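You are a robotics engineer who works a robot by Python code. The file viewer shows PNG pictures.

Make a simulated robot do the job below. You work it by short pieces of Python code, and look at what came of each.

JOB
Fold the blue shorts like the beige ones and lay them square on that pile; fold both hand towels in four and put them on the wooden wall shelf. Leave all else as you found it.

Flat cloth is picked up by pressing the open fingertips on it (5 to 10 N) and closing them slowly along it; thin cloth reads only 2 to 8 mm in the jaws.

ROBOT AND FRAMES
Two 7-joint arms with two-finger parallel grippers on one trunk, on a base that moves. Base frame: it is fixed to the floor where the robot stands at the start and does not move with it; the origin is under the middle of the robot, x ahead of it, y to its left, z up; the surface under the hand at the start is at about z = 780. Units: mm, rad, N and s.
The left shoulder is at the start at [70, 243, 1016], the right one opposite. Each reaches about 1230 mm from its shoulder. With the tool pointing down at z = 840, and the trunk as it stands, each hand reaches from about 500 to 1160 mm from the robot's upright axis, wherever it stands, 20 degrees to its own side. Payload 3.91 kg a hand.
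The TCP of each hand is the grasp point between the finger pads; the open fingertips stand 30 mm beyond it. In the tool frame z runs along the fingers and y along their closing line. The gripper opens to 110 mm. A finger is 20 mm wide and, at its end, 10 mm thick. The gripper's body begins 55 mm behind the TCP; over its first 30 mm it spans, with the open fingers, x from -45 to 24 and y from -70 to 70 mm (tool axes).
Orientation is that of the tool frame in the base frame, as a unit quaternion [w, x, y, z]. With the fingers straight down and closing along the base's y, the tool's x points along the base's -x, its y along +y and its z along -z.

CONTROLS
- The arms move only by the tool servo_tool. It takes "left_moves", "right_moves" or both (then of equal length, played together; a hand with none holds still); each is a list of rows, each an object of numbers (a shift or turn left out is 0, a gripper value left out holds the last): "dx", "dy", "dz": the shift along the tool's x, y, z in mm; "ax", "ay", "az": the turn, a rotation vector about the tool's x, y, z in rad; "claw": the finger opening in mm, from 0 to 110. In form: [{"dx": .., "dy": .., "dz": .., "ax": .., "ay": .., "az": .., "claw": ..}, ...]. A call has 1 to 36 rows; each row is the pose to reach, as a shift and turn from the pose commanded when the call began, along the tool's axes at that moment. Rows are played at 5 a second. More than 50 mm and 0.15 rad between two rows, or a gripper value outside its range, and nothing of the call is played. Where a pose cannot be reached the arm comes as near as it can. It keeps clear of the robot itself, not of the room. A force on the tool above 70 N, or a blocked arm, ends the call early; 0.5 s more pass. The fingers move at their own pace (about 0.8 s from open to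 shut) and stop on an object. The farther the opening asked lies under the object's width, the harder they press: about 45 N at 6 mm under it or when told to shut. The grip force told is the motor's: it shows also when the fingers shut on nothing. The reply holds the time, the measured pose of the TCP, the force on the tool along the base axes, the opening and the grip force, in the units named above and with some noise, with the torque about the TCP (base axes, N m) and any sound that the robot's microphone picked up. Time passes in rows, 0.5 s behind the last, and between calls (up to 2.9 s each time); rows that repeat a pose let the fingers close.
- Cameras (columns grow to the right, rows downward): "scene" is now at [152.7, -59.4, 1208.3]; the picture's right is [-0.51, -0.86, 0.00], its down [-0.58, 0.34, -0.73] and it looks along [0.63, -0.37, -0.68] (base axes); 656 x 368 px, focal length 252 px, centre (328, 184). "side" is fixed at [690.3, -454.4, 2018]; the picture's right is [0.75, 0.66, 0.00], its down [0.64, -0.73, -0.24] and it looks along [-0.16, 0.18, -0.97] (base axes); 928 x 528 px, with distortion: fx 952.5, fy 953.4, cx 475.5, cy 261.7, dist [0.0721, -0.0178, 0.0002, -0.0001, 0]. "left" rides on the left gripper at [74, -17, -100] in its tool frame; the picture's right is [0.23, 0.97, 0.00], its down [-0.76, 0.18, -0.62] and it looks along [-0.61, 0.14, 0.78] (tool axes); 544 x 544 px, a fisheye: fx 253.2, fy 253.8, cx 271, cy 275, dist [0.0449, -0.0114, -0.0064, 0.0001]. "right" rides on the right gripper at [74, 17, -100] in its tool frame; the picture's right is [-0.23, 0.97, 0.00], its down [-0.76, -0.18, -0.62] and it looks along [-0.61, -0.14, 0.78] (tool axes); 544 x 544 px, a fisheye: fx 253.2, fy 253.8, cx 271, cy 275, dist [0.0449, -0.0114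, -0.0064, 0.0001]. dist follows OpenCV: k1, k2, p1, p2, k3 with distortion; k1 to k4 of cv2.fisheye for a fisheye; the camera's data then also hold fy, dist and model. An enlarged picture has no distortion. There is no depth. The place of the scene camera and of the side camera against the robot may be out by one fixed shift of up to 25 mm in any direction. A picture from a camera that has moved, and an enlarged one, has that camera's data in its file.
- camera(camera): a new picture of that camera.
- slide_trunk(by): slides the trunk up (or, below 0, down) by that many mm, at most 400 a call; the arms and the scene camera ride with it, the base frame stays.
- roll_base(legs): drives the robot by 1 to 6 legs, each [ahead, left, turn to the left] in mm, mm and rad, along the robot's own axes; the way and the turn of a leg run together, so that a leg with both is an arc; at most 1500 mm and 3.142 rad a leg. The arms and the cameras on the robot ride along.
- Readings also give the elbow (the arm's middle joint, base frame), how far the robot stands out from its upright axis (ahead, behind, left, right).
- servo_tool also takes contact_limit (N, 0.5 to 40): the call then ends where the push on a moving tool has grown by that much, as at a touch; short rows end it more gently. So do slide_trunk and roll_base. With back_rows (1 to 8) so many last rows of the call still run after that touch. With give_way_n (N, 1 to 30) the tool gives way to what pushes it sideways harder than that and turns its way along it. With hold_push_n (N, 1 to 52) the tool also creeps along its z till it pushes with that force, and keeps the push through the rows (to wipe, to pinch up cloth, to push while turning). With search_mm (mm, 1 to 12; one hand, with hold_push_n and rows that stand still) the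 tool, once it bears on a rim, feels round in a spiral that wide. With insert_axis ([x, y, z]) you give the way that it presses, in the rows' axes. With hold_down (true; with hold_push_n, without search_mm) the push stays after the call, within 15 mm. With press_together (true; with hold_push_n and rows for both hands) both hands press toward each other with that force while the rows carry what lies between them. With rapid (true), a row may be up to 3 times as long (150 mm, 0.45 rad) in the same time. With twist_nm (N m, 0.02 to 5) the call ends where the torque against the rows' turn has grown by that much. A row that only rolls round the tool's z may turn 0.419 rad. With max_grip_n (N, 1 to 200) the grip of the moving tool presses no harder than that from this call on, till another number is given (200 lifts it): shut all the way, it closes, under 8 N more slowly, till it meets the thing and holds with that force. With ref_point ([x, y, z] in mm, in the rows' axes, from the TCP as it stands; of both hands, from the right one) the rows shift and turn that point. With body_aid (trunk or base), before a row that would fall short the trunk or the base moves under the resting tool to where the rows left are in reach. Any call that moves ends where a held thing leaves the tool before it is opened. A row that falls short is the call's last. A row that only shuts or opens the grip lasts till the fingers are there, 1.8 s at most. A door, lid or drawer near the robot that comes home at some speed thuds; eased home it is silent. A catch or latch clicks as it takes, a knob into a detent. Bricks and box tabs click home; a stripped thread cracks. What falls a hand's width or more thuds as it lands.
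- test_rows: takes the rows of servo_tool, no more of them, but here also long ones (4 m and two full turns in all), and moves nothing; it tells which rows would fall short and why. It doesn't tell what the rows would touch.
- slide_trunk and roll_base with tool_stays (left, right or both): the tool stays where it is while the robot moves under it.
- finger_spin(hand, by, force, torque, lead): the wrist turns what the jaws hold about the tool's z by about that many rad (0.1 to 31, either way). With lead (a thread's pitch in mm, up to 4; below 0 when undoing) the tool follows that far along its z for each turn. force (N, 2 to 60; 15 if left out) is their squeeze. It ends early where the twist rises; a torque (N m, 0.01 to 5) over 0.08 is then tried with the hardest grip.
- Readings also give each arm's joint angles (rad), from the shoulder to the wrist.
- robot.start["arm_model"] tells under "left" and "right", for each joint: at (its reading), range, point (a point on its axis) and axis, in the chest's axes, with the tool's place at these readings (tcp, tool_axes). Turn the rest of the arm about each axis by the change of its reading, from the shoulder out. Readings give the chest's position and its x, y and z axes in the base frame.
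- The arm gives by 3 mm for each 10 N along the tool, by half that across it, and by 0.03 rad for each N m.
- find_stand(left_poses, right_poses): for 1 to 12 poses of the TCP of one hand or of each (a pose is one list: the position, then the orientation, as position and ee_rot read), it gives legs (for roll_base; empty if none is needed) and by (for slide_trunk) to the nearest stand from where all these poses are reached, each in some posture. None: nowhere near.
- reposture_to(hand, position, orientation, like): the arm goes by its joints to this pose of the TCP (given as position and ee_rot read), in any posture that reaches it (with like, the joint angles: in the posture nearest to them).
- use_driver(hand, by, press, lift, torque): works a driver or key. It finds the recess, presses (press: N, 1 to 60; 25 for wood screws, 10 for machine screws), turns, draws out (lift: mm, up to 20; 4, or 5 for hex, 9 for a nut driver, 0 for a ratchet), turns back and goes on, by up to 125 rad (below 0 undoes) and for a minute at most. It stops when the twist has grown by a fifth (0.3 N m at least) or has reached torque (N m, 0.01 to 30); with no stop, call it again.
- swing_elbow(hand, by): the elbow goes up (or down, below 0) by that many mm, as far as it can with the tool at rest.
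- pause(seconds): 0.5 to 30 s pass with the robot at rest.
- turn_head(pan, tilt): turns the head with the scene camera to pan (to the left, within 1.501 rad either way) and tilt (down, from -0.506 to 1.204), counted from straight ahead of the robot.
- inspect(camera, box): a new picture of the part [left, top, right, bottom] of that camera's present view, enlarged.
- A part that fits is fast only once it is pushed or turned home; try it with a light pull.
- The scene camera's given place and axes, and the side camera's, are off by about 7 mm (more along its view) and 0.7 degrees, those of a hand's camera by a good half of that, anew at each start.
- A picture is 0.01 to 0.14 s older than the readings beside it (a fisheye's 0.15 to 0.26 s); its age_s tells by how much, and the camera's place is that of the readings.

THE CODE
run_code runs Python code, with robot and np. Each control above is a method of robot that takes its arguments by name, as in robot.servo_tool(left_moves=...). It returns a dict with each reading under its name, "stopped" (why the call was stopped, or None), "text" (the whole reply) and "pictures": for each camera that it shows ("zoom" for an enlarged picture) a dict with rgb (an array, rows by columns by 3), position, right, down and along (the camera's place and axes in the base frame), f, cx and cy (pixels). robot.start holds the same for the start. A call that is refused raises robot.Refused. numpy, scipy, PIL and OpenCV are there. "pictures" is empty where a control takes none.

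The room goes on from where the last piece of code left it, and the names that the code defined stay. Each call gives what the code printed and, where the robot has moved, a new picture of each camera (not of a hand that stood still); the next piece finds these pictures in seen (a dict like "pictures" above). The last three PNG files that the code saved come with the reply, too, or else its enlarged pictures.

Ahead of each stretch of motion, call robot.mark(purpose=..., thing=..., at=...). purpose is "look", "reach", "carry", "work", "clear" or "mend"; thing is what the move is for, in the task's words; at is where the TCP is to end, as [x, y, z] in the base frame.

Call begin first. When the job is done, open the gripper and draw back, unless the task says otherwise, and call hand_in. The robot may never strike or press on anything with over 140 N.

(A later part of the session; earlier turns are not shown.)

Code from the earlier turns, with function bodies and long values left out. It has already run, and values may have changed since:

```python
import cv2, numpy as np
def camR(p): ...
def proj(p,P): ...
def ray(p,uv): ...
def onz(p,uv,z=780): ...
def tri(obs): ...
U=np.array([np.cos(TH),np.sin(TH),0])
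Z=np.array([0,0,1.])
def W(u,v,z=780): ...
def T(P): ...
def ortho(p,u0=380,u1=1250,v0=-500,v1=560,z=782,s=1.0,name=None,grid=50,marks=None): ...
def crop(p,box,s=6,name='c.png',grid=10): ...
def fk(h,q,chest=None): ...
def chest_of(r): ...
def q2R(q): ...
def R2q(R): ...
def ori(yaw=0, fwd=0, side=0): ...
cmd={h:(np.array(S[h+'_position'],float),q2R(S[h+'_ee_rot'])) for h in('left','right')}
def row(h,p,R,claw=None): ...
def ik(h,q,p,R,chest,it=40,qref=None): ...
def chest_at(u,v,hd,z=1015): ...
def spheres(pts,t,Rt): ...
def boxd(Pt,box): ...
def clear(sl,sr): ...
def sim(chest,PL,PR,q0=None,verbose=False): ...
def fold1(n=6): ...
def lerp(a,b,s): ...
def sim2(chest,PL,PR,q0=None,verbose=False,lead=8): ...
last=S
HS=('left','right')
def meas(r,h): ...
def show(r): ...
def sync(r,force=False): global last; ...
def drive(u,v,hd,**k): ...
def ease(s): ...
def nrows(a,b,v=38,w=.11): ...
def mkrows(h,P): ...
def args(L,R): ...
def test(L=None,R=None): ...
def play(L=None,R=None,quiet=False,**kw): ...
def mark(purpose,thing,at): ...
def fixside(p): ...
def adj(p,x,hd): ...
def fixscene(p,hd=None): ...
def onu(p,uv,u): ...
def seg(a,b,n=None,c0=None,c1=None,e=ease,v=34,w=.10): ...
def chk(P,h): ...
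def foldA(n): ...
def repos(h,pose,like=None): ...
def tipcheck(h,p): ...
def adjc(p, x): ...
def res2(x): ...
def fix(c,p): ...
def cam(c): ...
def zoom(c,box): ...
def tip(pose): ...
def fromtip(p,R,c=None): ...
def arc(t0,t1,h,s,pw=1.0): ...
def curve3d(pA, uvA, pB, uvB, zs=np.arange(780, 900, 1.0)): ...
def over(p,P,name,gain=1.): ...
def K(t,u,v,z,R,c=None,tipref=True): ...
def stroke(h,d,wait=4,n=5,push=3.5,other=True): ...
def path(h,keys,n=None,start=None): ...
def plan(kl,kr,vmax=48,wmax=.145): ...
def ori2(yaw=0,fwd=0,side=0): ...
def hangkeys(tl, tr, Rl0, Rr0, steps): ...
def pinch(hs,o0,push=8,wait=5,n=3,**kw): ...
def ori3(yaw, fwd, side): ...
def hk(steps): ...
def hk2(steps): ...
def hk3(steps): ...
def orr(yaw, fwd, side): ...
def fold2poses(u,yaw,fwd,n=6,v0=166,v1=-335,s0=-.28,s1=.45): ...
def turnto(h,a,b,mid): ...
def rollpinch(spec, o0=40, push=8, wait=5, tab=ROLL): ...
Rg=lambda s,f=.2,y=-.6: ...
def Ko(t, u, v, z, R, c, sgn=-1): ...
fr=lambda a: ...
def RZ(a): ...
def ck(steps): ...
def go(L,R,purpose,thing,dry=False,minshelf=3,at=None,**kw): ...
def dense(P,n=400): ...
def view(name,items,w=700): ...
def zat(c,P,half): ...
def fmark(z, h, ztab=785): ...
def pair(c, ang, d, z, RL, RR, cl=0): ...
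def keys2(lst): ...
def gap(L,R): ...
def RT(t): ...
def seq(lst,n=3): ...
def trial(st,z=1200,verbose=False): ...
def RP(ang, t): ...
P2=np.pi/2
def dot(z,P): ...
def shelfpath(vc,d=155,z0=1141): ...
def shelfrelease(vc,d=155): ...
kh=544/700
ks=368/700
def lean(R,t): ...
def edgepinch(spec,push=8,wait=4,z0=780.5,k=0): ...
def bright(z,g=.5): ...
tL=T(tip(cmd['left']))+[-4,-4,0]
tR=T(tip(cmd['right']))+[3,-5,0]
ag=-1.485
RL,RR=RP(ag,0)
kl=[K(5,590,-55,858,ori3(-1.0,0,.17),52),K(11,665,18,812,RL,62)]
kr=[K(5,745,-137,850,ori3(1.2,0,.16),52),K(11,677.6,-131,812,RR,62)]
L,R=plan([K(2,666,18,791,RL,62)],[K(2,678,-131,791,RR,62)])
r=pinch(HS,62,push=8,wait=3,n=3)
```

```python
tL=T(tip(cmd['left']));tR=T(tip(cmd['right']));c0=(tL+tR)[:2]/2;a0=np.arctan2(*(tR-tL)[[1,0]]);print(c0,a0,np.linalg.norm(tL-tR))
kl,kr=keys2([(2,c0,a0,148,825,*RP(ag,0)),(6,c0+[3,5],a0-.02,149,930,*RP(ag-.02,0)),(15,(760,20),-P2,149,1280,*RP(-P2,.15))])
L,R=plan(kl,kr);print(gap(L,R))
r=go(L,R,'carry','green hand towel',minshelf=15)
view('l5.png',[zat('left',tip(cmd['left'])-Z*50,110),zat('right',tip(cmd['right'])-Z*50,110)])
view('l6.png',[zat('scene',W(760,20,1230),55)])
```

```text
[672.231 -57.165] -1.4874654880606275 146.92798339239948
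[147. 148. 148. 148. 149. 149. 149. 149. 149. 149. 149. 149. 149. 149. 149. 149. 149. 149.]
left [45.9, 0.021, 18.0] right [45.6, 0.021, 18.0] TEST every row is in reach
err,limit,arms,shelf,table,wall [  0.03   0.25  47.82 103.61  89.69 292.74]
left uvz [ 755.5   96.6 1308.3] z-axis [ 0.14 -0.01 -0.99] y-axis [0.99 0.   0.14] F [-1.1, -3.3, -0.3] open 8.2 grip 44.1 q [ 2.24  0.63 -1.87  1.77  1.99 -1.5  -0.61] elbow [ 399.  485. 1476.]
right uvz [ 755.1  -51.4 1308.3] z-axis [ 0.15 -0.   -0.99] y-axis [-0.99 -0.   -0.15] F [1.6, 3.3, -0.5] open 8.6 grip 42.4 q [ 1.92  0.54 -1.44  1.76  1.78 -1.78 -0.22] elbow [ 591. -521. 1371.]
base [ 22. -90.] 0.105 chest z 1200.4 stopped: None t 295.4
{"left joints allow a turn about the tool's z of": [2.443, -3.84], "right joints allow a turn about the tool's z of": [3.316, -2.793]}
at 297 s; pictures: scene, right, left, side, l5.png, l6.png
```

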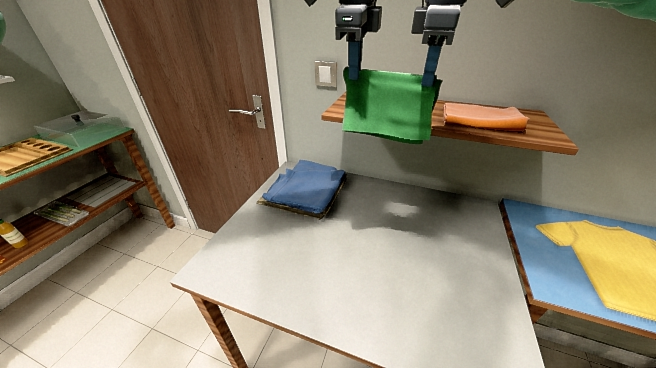

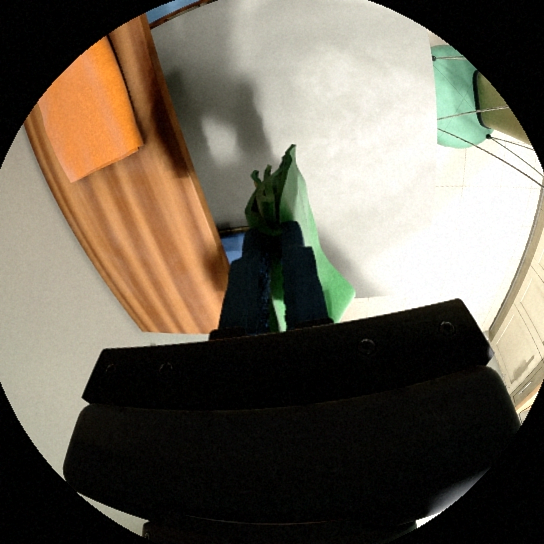

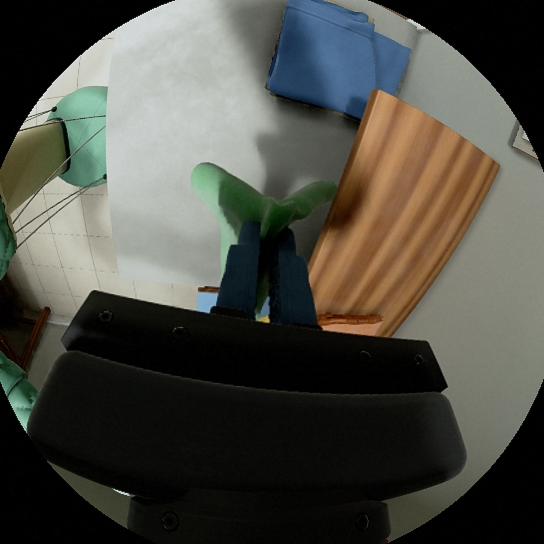

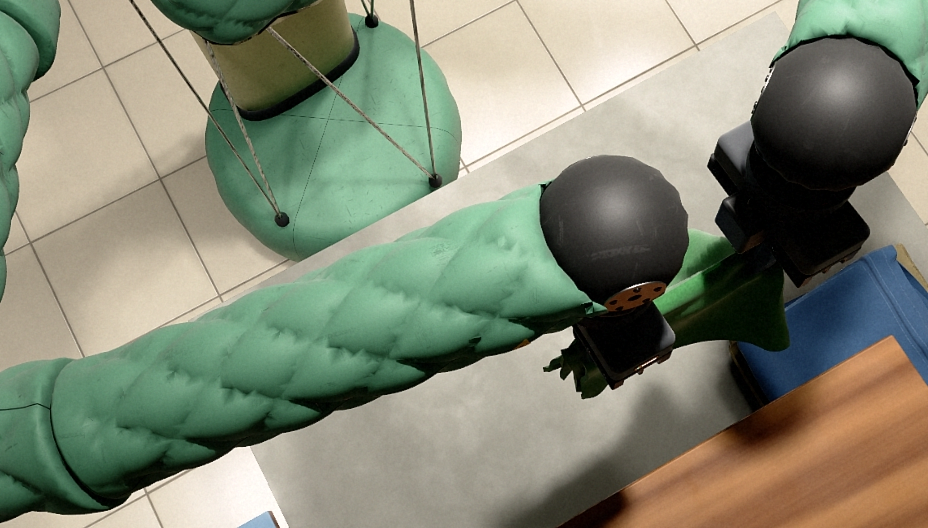

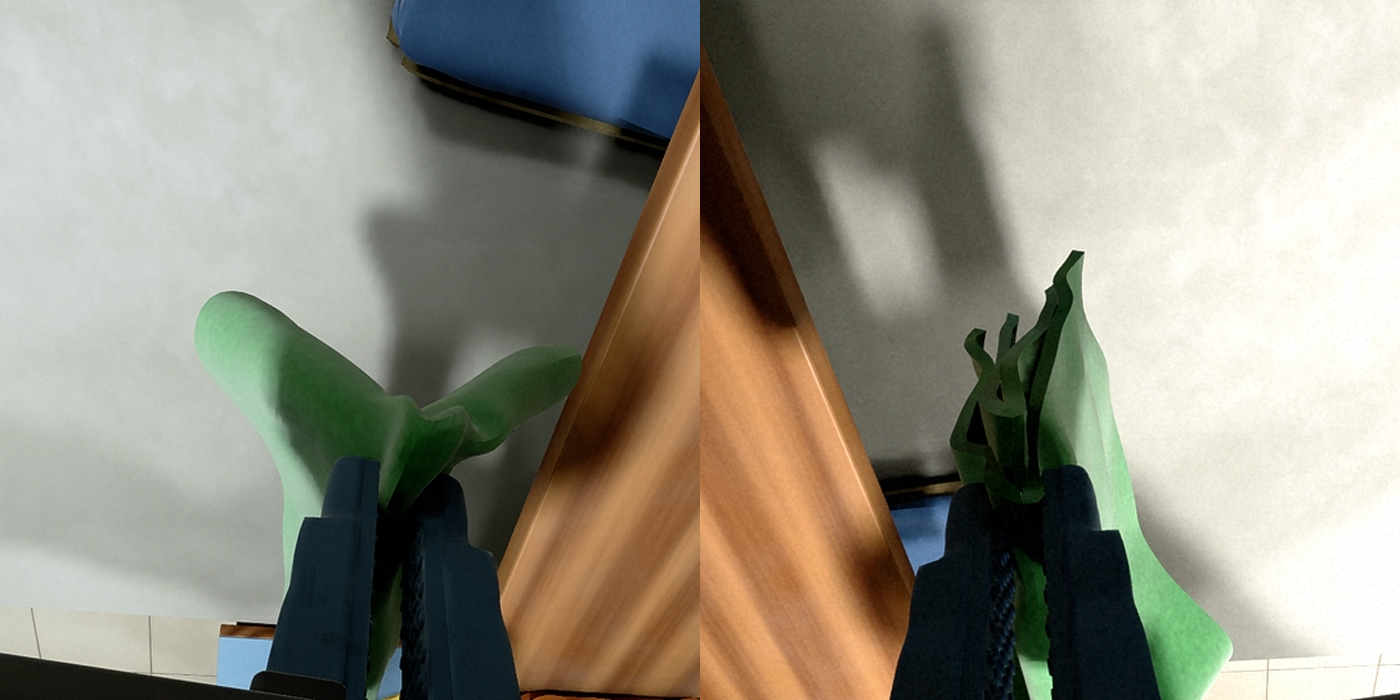

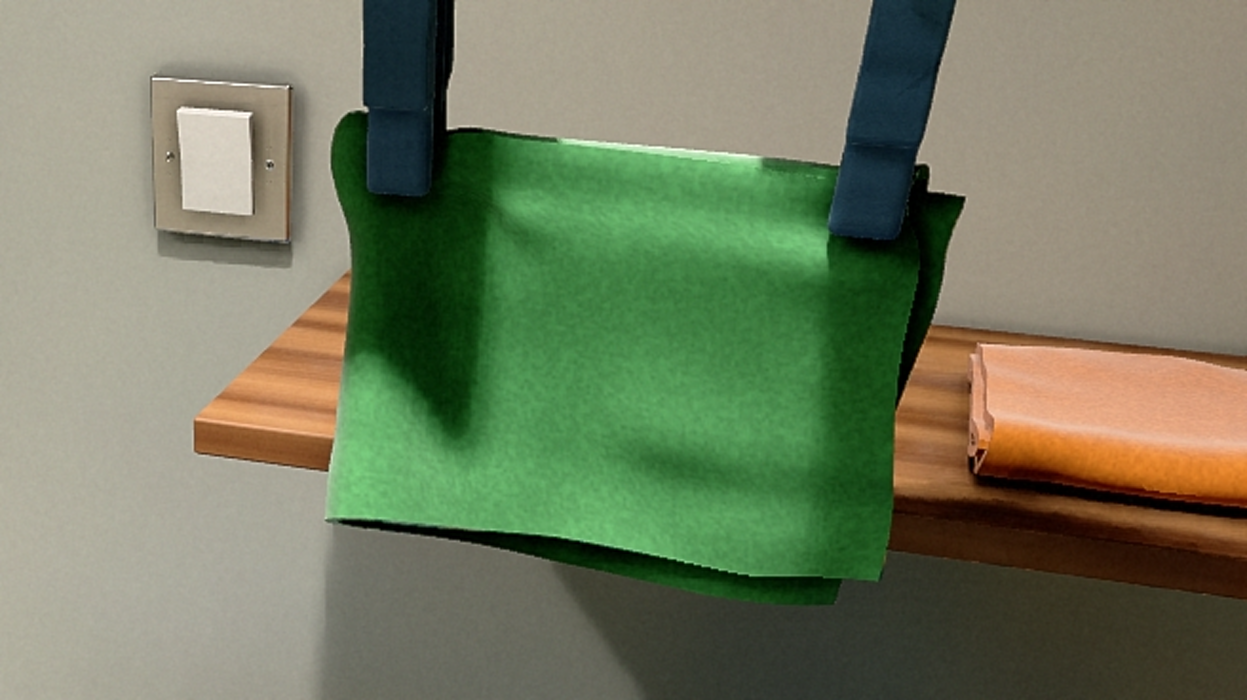

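```python
pc=cam('scene');pl=cam('left');pr=cam('right');ps=cam('side')
for n,o in(('closed near',[(pc,(343,130.5)),(pl,(200,168)),(pr,(354,296))]),('closed far',[(pl,(335,188)),(ps,(782,349))]),('open near',[(pc,(430,140)),(pr,(294,145)),(ps,(543,370))]),('open far',[(pc,(423,144)),(pr,(269,166))])):
    a,e=tri(o);print(n,T(a).round(),e)
print(T(tip(meas(last,'left'))),T(tip(meas(last,'right'))))
```

```text
closed near [ 707.  104. 1177.] [3.8, 4.8, 3.0]
closed far [ 835.  108. 1191.] [1.8, 1.8]
open near [ 749.  -82. 1165.] [1.0, 0.7, 1.1]
open far [ 781.  -65. 1140.] [5.2, 5.2]
[ 759.82    96.432 1278.608] [ 759.515  -51.404 1278.622]
at 297 s; pictures: none, as the robot has not moved
```

```python
vc=55;d=147;z0=1140
kl,kr=keys2([(4,(900,40),-P2,d,z0+150,*RP(-P2,.42)),(9,(1055,vc),-P2,d,z0+134,*RP(-P2,.68)),(11,(1058,vc),-P2,d,z0+118,*RP(-P2,.7)),(13,(1034,vc),-P2,d,z0+106,*RP(-P2,.72)),
       (15,(1004,vc),-P2,d,z0+91,*RP(-P2,.76)),(17,(970,vc),-P2,d,z0+60,*RP(-P2,.83)),(20,(938,vc),-P2,d,z0+28,*RP(-P2,.92))])
L,R=plan(kl,kr)
r=go(L,R,'carry','green hand towel',minshelf=15)
if r is not None:
    view('l7.png',[bright(zat('left',tip(cmd['left'])+U*40,120),.7),bright(zat('right',tip(cmd['right'])+U*40,120),.7)])
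    view('l8.png',[zat('scene',W(980,55,1160),40)])
```

```text
left [44.0, 0.089, 20.0] right [44.1, 0.089, 20.0] TEST every row is in reach
err,limit,arms,shelf,table,wall [  0.     0.29  46.89  34.87 378.99  55.29]
left uvz [ 913.3  131.2 1185.9] z-axis [ 0.79 -0.   -0.61] y-axis [0.61 0.   0.79] F [-1.0, -3.3, 0.3] open 7.8 grip 42.9 q [ 2.08  0.66 -2.03  1.83  1.   -0.94 -0.22] elbow [ 430.  503. 1405.]
right uvz [ 913.7  -16.2 1185.3] z-axis [ 0.8   0.   -0.61] y-axis [-0.61 -0.01 -0.8 ] F [0.9, 2.7, 0.3] open 8.6 grip 41.5 q [ 1.82  0.5  -1.68  1.78  0.86 -1.39 -0.1 ] elbow [ 615. -501. 1317.]
base [ 22. -90.] 0.105 chest z 1199.9 stopped: None t 301.0
{"left joints allow a turn about the tool's z of": [3.142, -4.712], "right joints allow a turn about the tool's z of": [4.363, -3.316]}
at 301 s; pictures: scene, right, left, side, l7.png, l8.png
```

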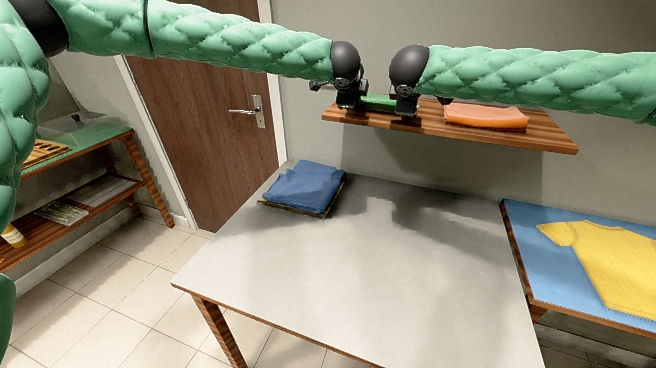

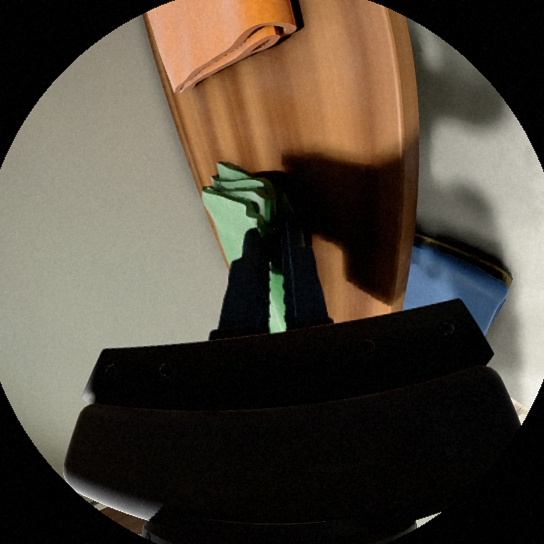

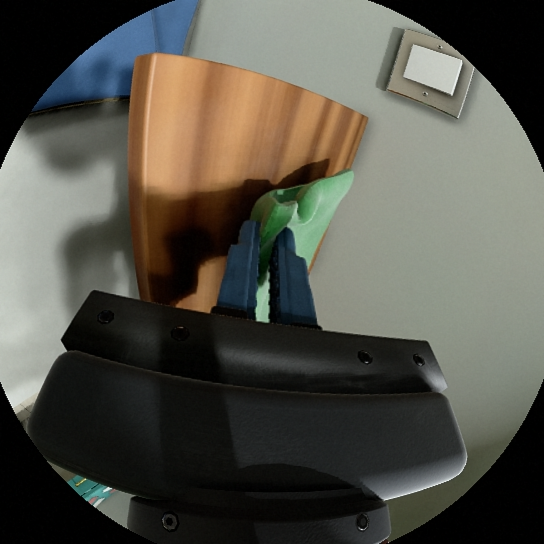

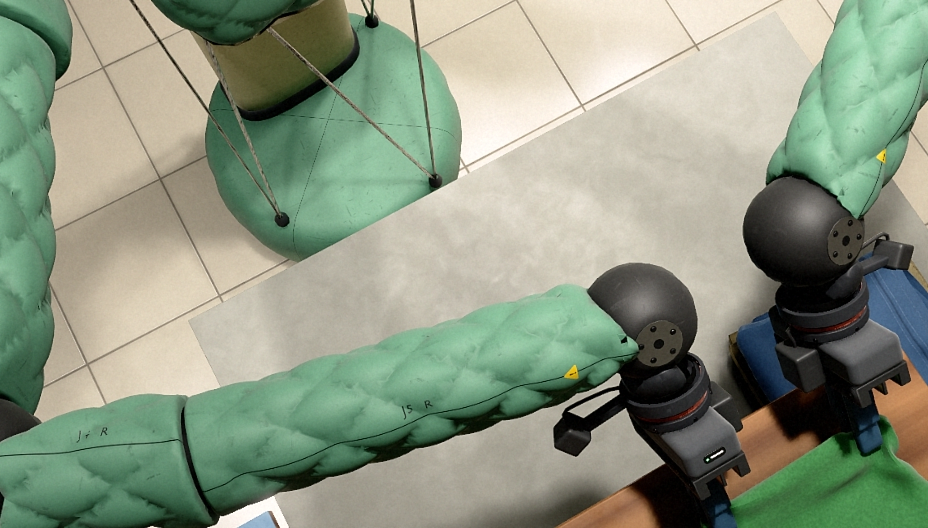

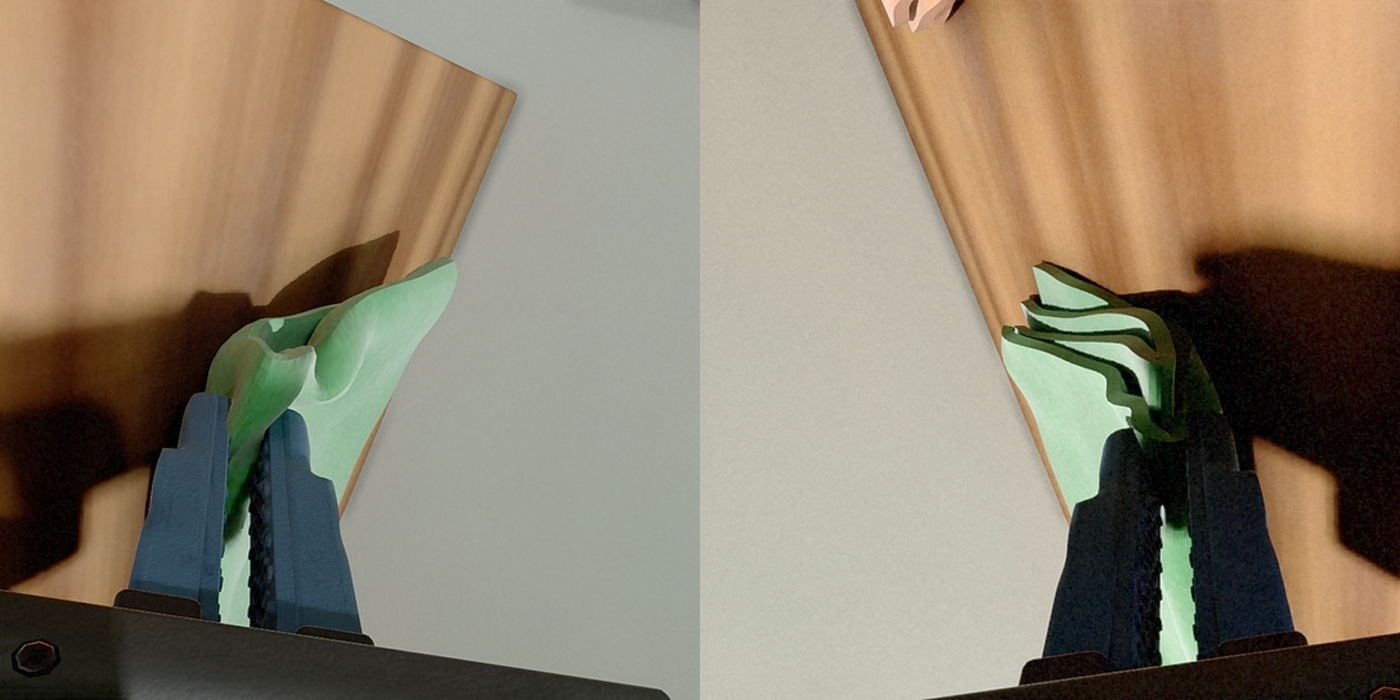

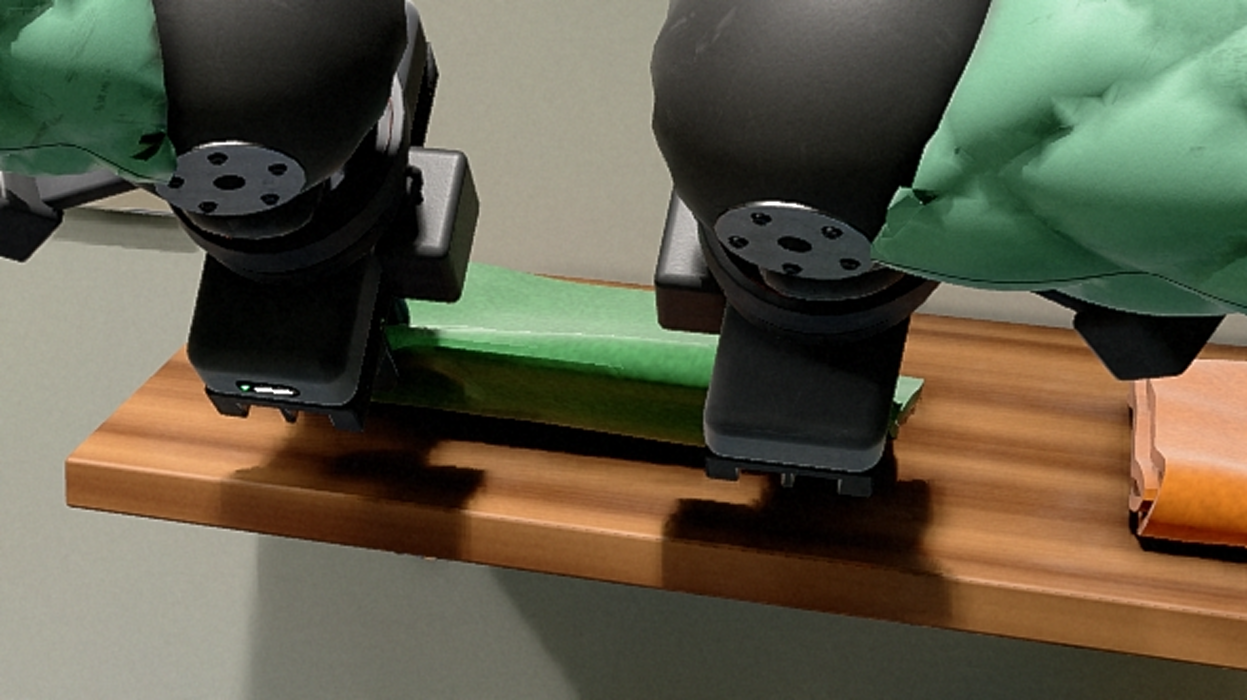

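```python
def shelfrelease(vc,d):
    t=T(tip(cmd['left']));u,z=t[0],t[2]
    return keys2([(1,(u-1,vc),-P2,d,z,*RP(-P2,.93),20),(2,(u-4,vc),-P2,d,z+1,*RP(-P2,.95),34),(3,(u-14,vc),-P2,d,z+2,*RP(-P2,.97),38),(5,(u-50,vc),-P2,d+4,z+14,*RP(-P2,.95),40),(8,(u-105,vc),-P2,d+50,z+50,*RP(-P2,.75),44)])
L,R=plan(*shelfrelease(55,147))
r=go(L,R,'clear','green hand towel',minshelf=15)
view('m1.png',[bright(zat('left',W(990,90,1150),100),.7),bright(zat('right',W(990,20,1150),100),.7)])
view('m2.png',[zat('scene',W(980,55,1160),40)])
view('m3.png',[zat('side',W(930,70,1160),90)])
```

```text
left [29.2, 0.093, 8.0] right [29.2, 0.093, 8.0] TEST every row is in reach
err,limit,arms,shelf,table,wall [  0.     0.48  47.    36.25 376.73 204.79]
left uvz [ 811.2  154.2 1239.8] z-axis [ 0.68 -0.   -0.73] y-axis [ 0.73 -0.    0.68] F [0.2, -0.3, 0.6] open 42.5 grip 0.0 q [ 2.22  0.77 -2.01  1.99  1.3  -1.07 -0.36] elbow [ 363.  545. 1439.]
right uvz [ 810.5  -43.3 1240. ] z-axis [ 0.68 -0.   -0.73] y-axis [-0.73 -0.   -0.68] F [0.4, 0.3, 0.2] open 43.3 grip 0.1 q [ 1.89  0.58 -1.59  1.95  1.12 -1.55 -0.1 ] elbow [ 590. -539. 1351.]
base [ 22. -90.] 0.105 chest z 1201.5 stopped: None t 303.8
{"left joints allow a turn about the tool's z of": [2.618, -3.491], "right joints allow a turn about the tool's z of": [3.491, -2.967]}
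at 304 s; pictures: scene, right, left, side, m1.png, m2.png, m3.png
```

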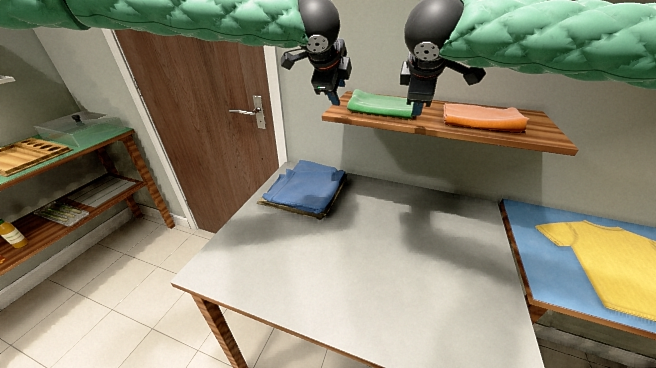

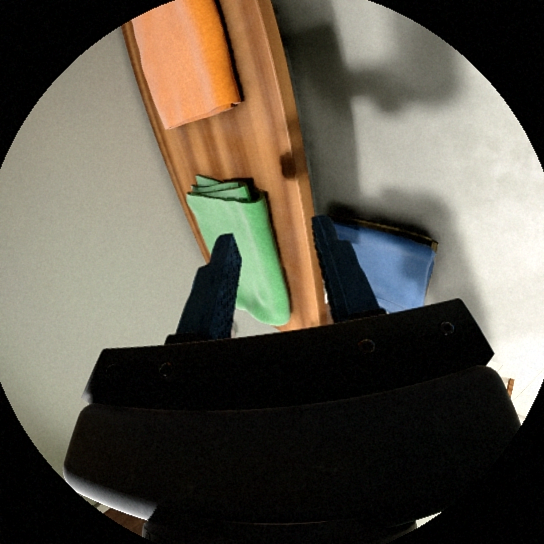

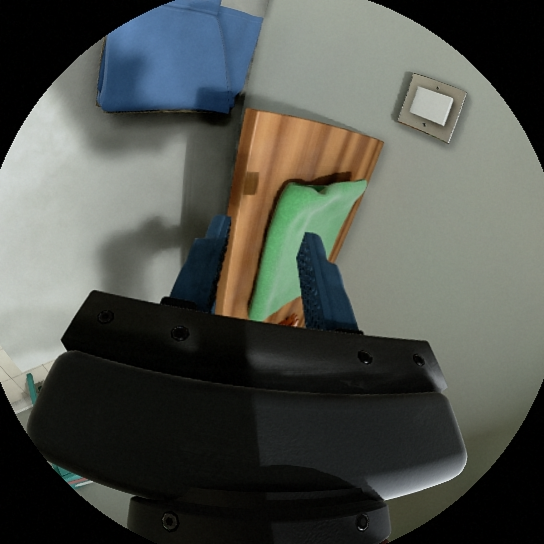

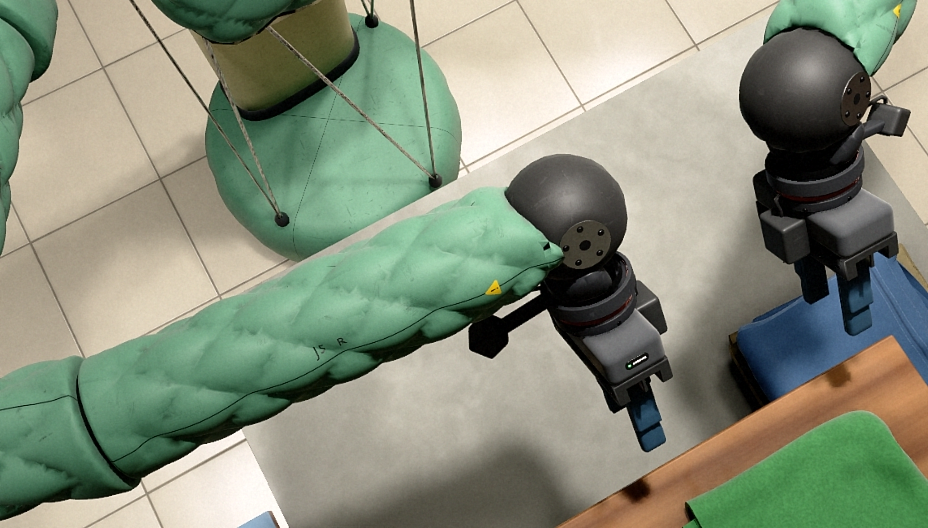

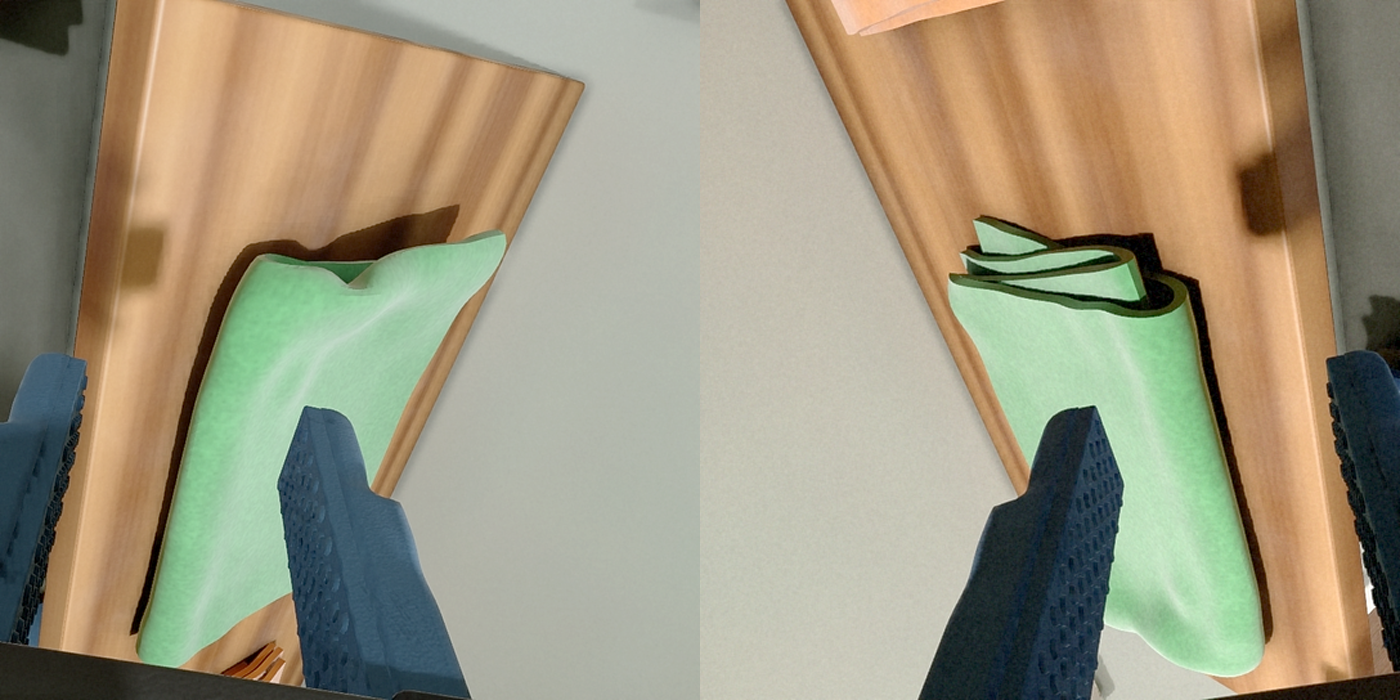

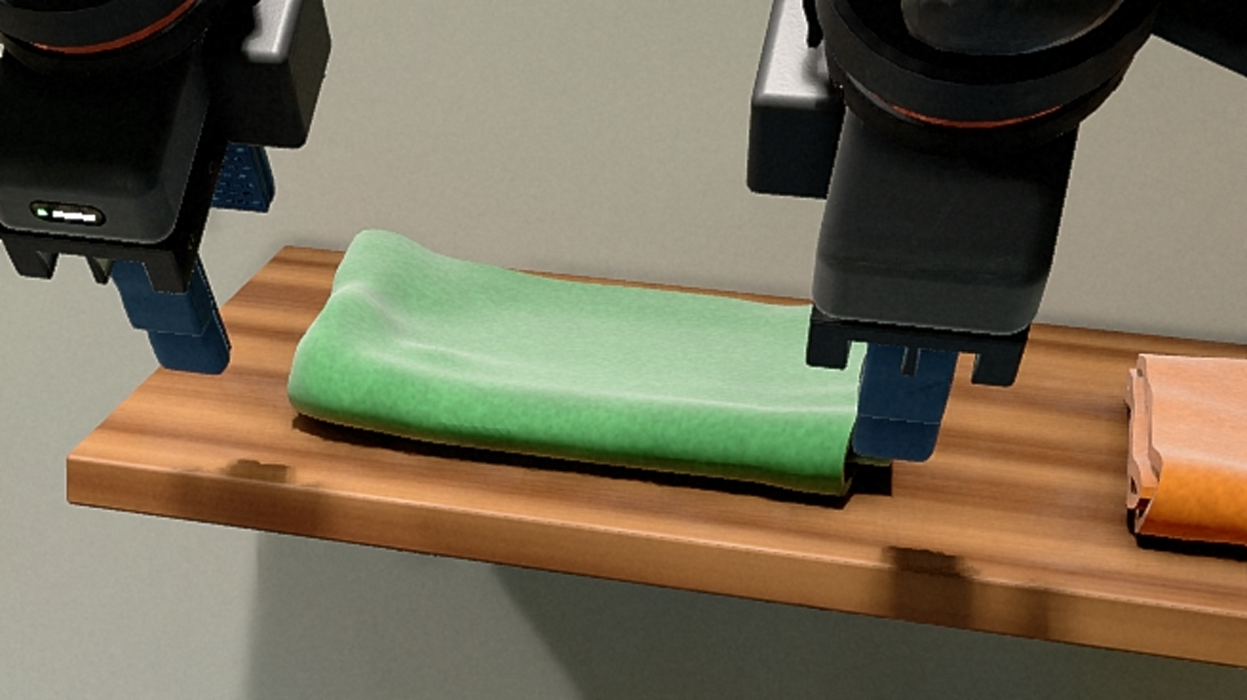

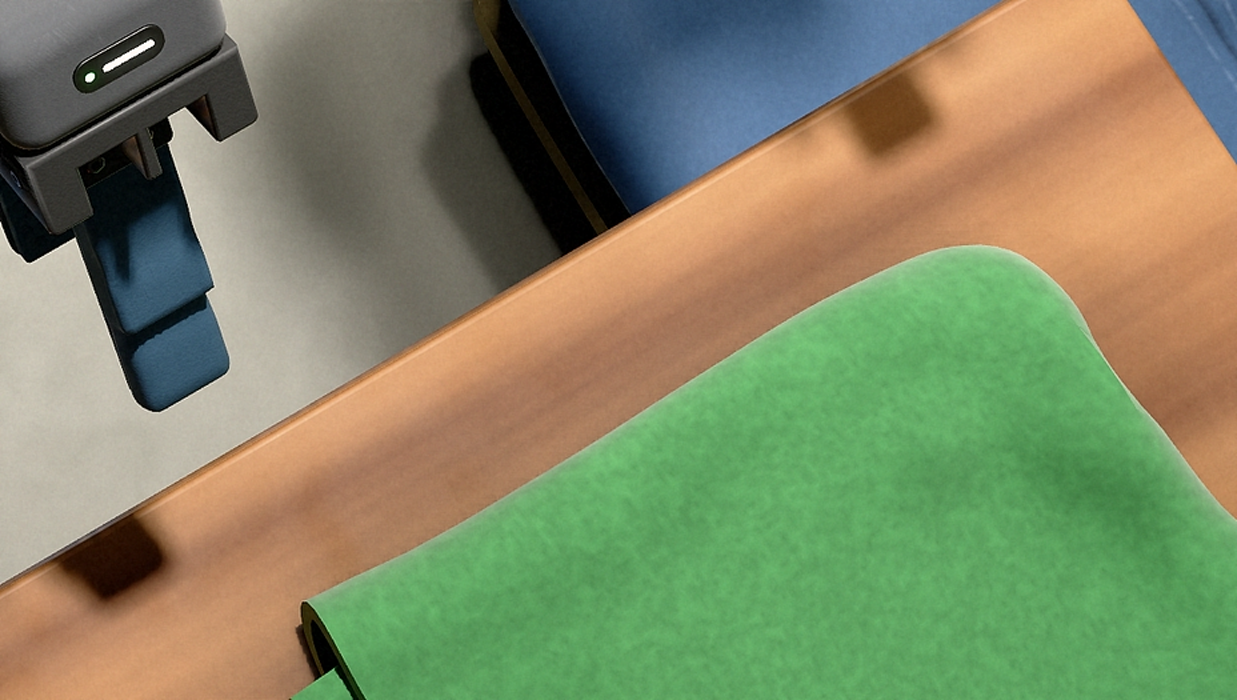

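```python
zl=zat('left',W(990,90,1150),100);zr=zat('right',W(990,20,1150),100);zc=zat('scene',W(980,55,1160),40)
def tt(n,o):
    a,e=tri(o);print(n,T(a).round(),e)
tt('top closed back',[(zl,(503*kh,240*kh)),(zc,(365*ks,232*ks))])
tt('closed hump',[(zl,(355*kh,288*kh)),(zc,(338*ks,292*ks))])
tt('closed front',[(zl,(258*kh,258*kh)),(zc,(292*ks,398*ks))])
for n,p,zz in(('l1 open back',(975,220),1143),('l2',(968,248),1148),('l3',(960,256),1152),('l4',(950,276),1157),('front',(1187,290),1152),('inner front',(1135,256),1152)):
    print(n,T(onz(zr,((p[0]-700)*kh,p[1]*kh),zz)).round())
pl=cam('left');pr=cam('right')
view('m4.png',[ortho(pr,860,1140,-360,230,1155,2),],w=560)
view('m5.png',[ortho(pl,760,1140,130,520,825,2),zat('left',W(930,320,820),85)],w=700)
view('m6.png',[zat('scene',W(930,320,820),40)])
```

```text
top closed back [1038.  166. 1178.] [0.6, 0.6]
closed hump [ 946.  153. 1179.] [2.6, 2.6]
closed front [ 918.  158. 1154.] [1.5, 1.5]
l1 open back [[1044.  -49. 1143.]]
l2 [[1051.  -38. 1148.]]
l3 [[1053.  -36. 1152.]]
l4 [[1061.  -28. 1157.]]
front [[ 907.  -35. 1152.]]
inner front [[ 929.  -45. 1152.]]
at 304 s; pictures: m4.png, m5.png, m6.png
```

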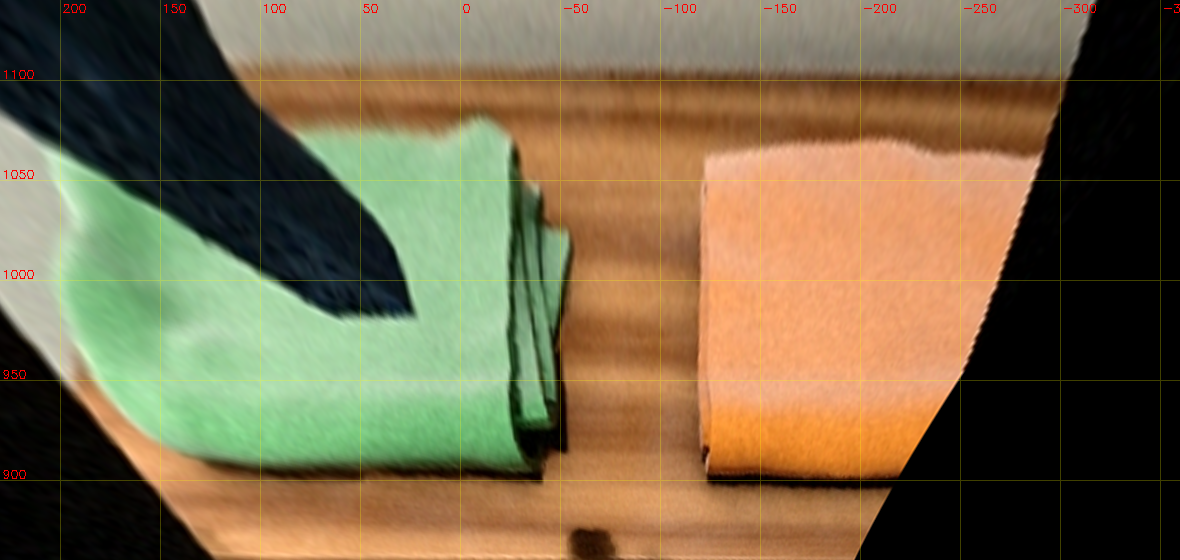

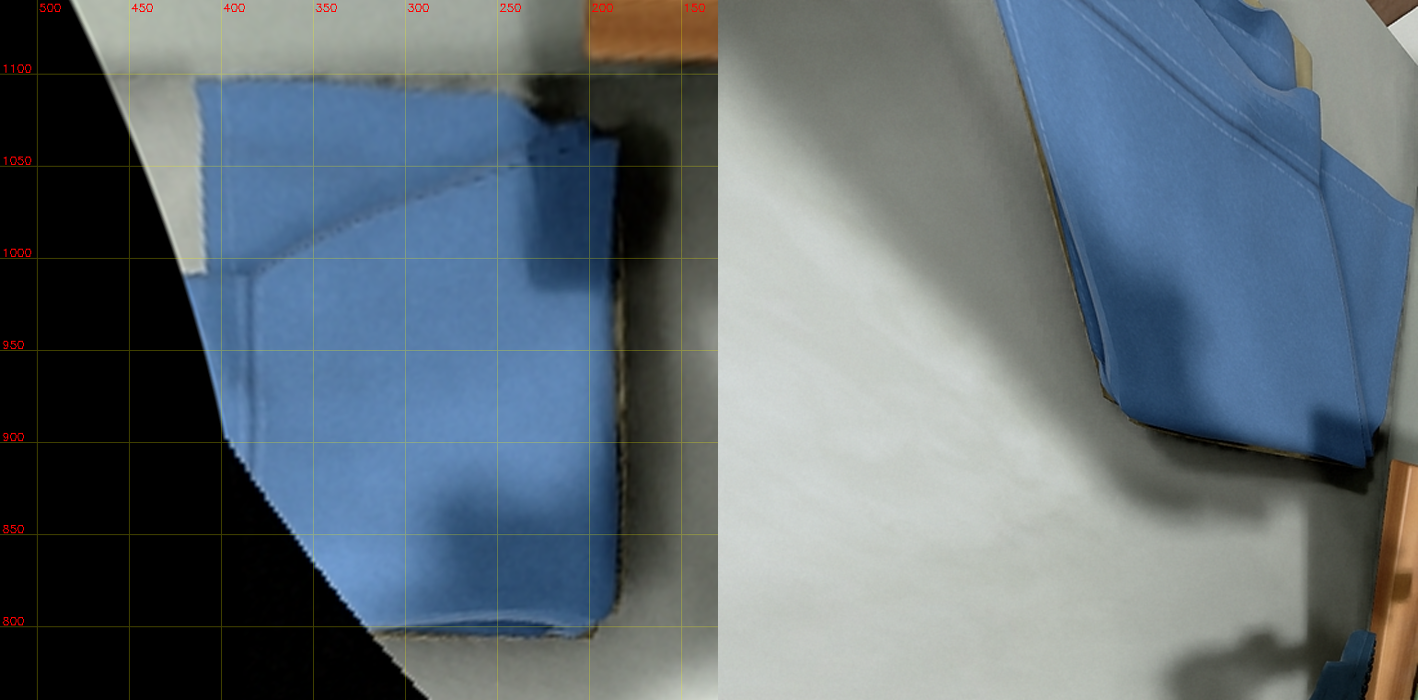

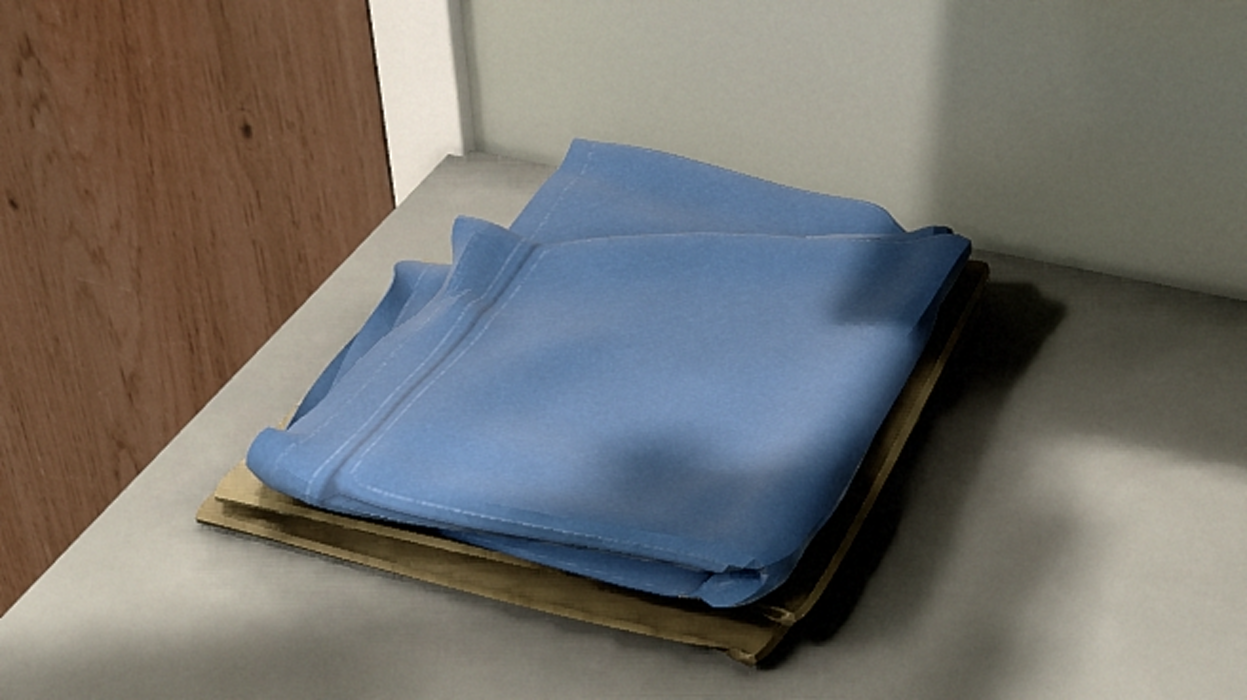

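```python
kl=[K(7,680,215,1225,RP(-P2,.45)[0],80)];kr=[K(7,680,-150,1225,RP(-P2,.45)[1],80)]
L,R=plan(kl,kr)
r=go(L,R,'clear','green hand towel',minshelf=15)
view('n1.png',[zat('scene',W(980,-90,1150),55)])
view('n2.png',[cam('scene')],w=736)
```

```text
left [33.7, 0.064, 7.0] right [38.5, 0.064, 7.0] TEST every row is in reach
err,limit,arms,shelf,table,wall [  0.     0.32 130.31 159.41 414.12 309.48]
left uvz [ 665.3  215.9 1251.2] z-axis [ 0.44 -0.   -0.9 ] y-axis [ 0.9  -0.    0.44] F [-0.1, -0.6, 0.4] open 80.3 grip 0.1 q [ 2.35  0.98 -2.    2.16  1.66 -1.3  -0.53] elbow [ 265.  611. 1424.]
right uvz [ 666.2 -149.9 1251.9] z-axis [ 0.43 -0.01 -0.9 ] y-axis [-0.9   0.   -0.43] F [0.3, 0.2, -0.1] open 80.3 grip 0.0 q [ 1.95  0.8  -1.49  2.2   1.53 -1.67 -0.08] elbow [ 526. -644. 1352.]
base [ 22. -90.] 0.105 chest z 1201.0 stopped: None t 305.8
{"left joints allow a turn about the tool's z of": [2.443, -3.491], "right joints allow a turn about the tool's z of": [2.967, -2.793]}
at 306 s; pictures: scene, right, left, side, n1.png, n2.png
```

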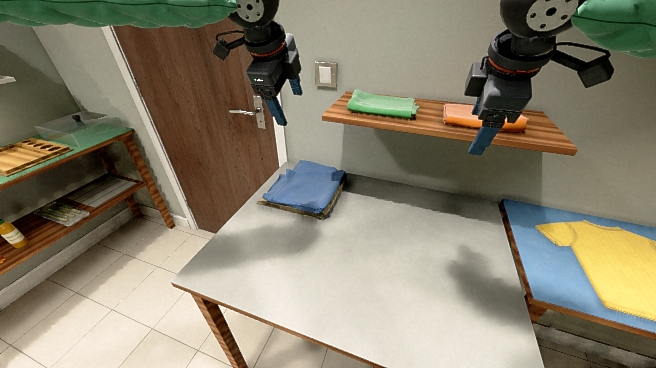

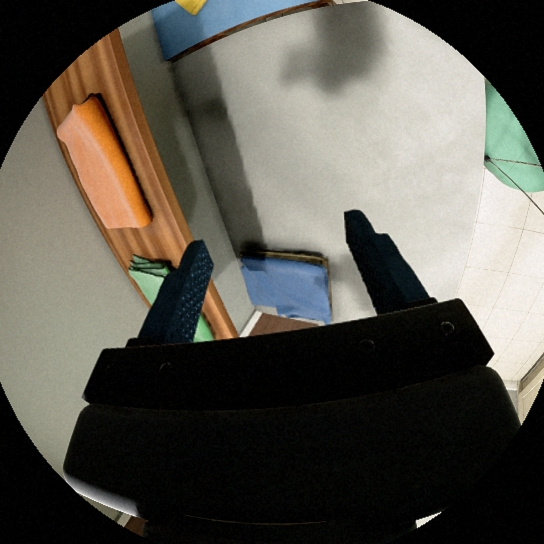

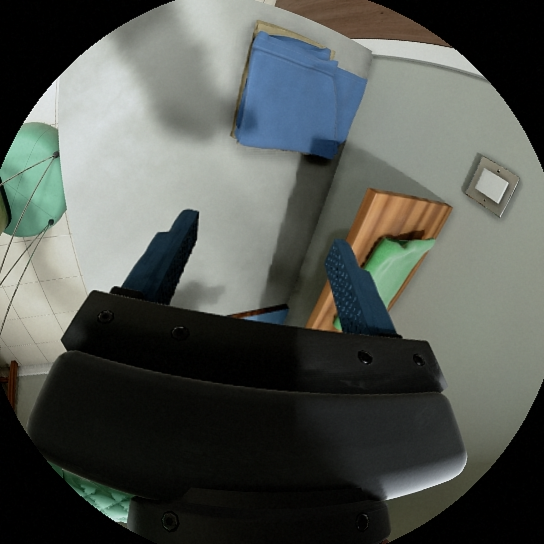

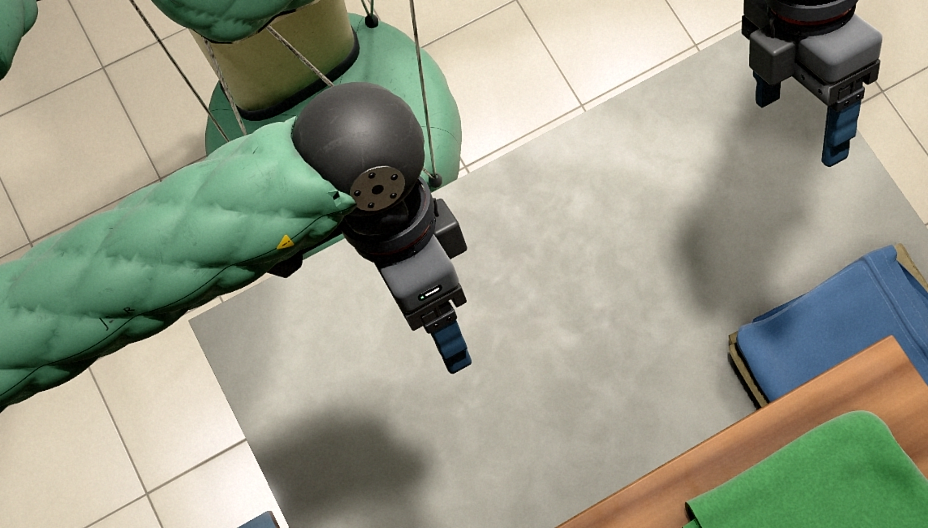

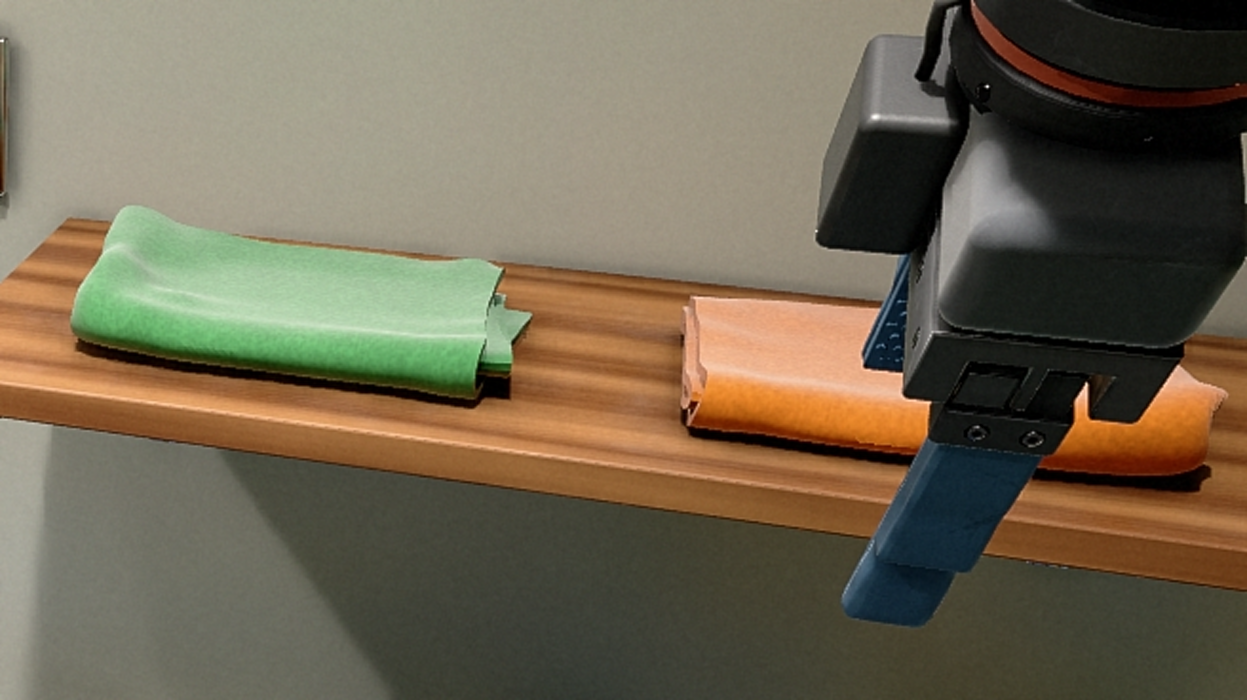

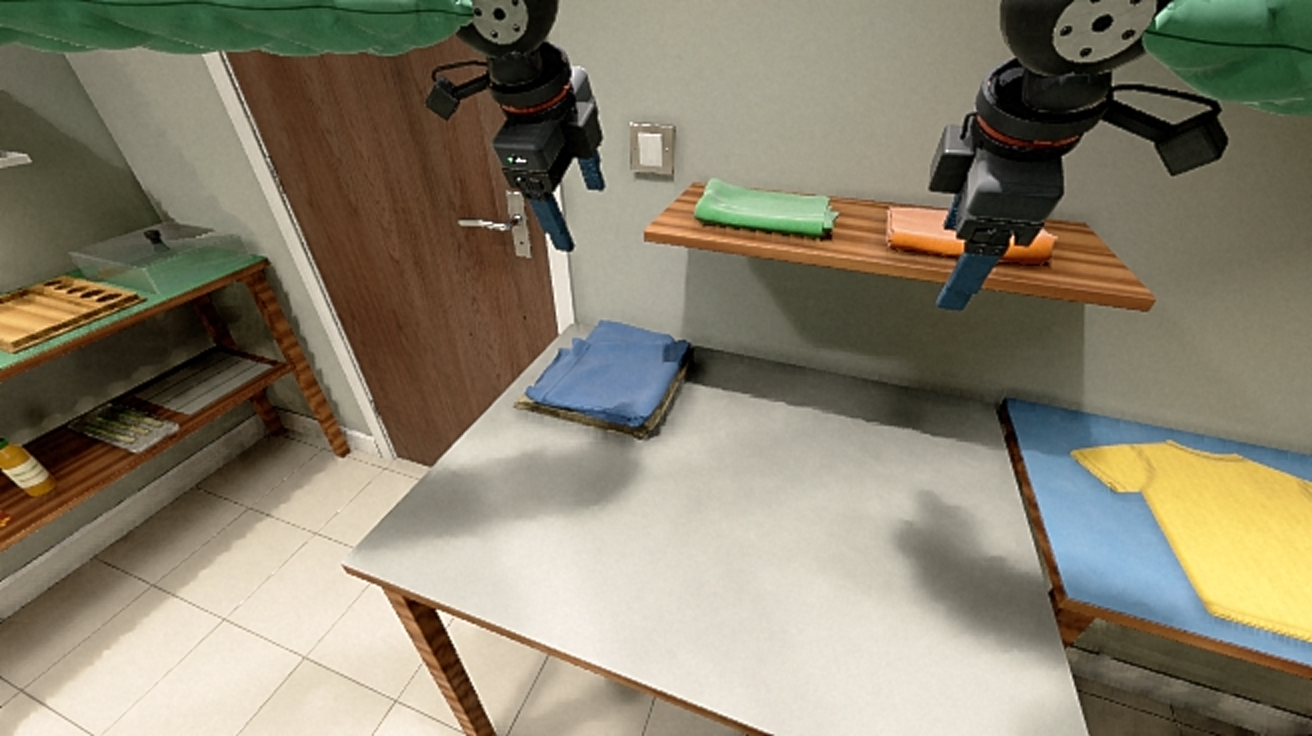

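Request:
hand_in()

```text
Handed in.
```

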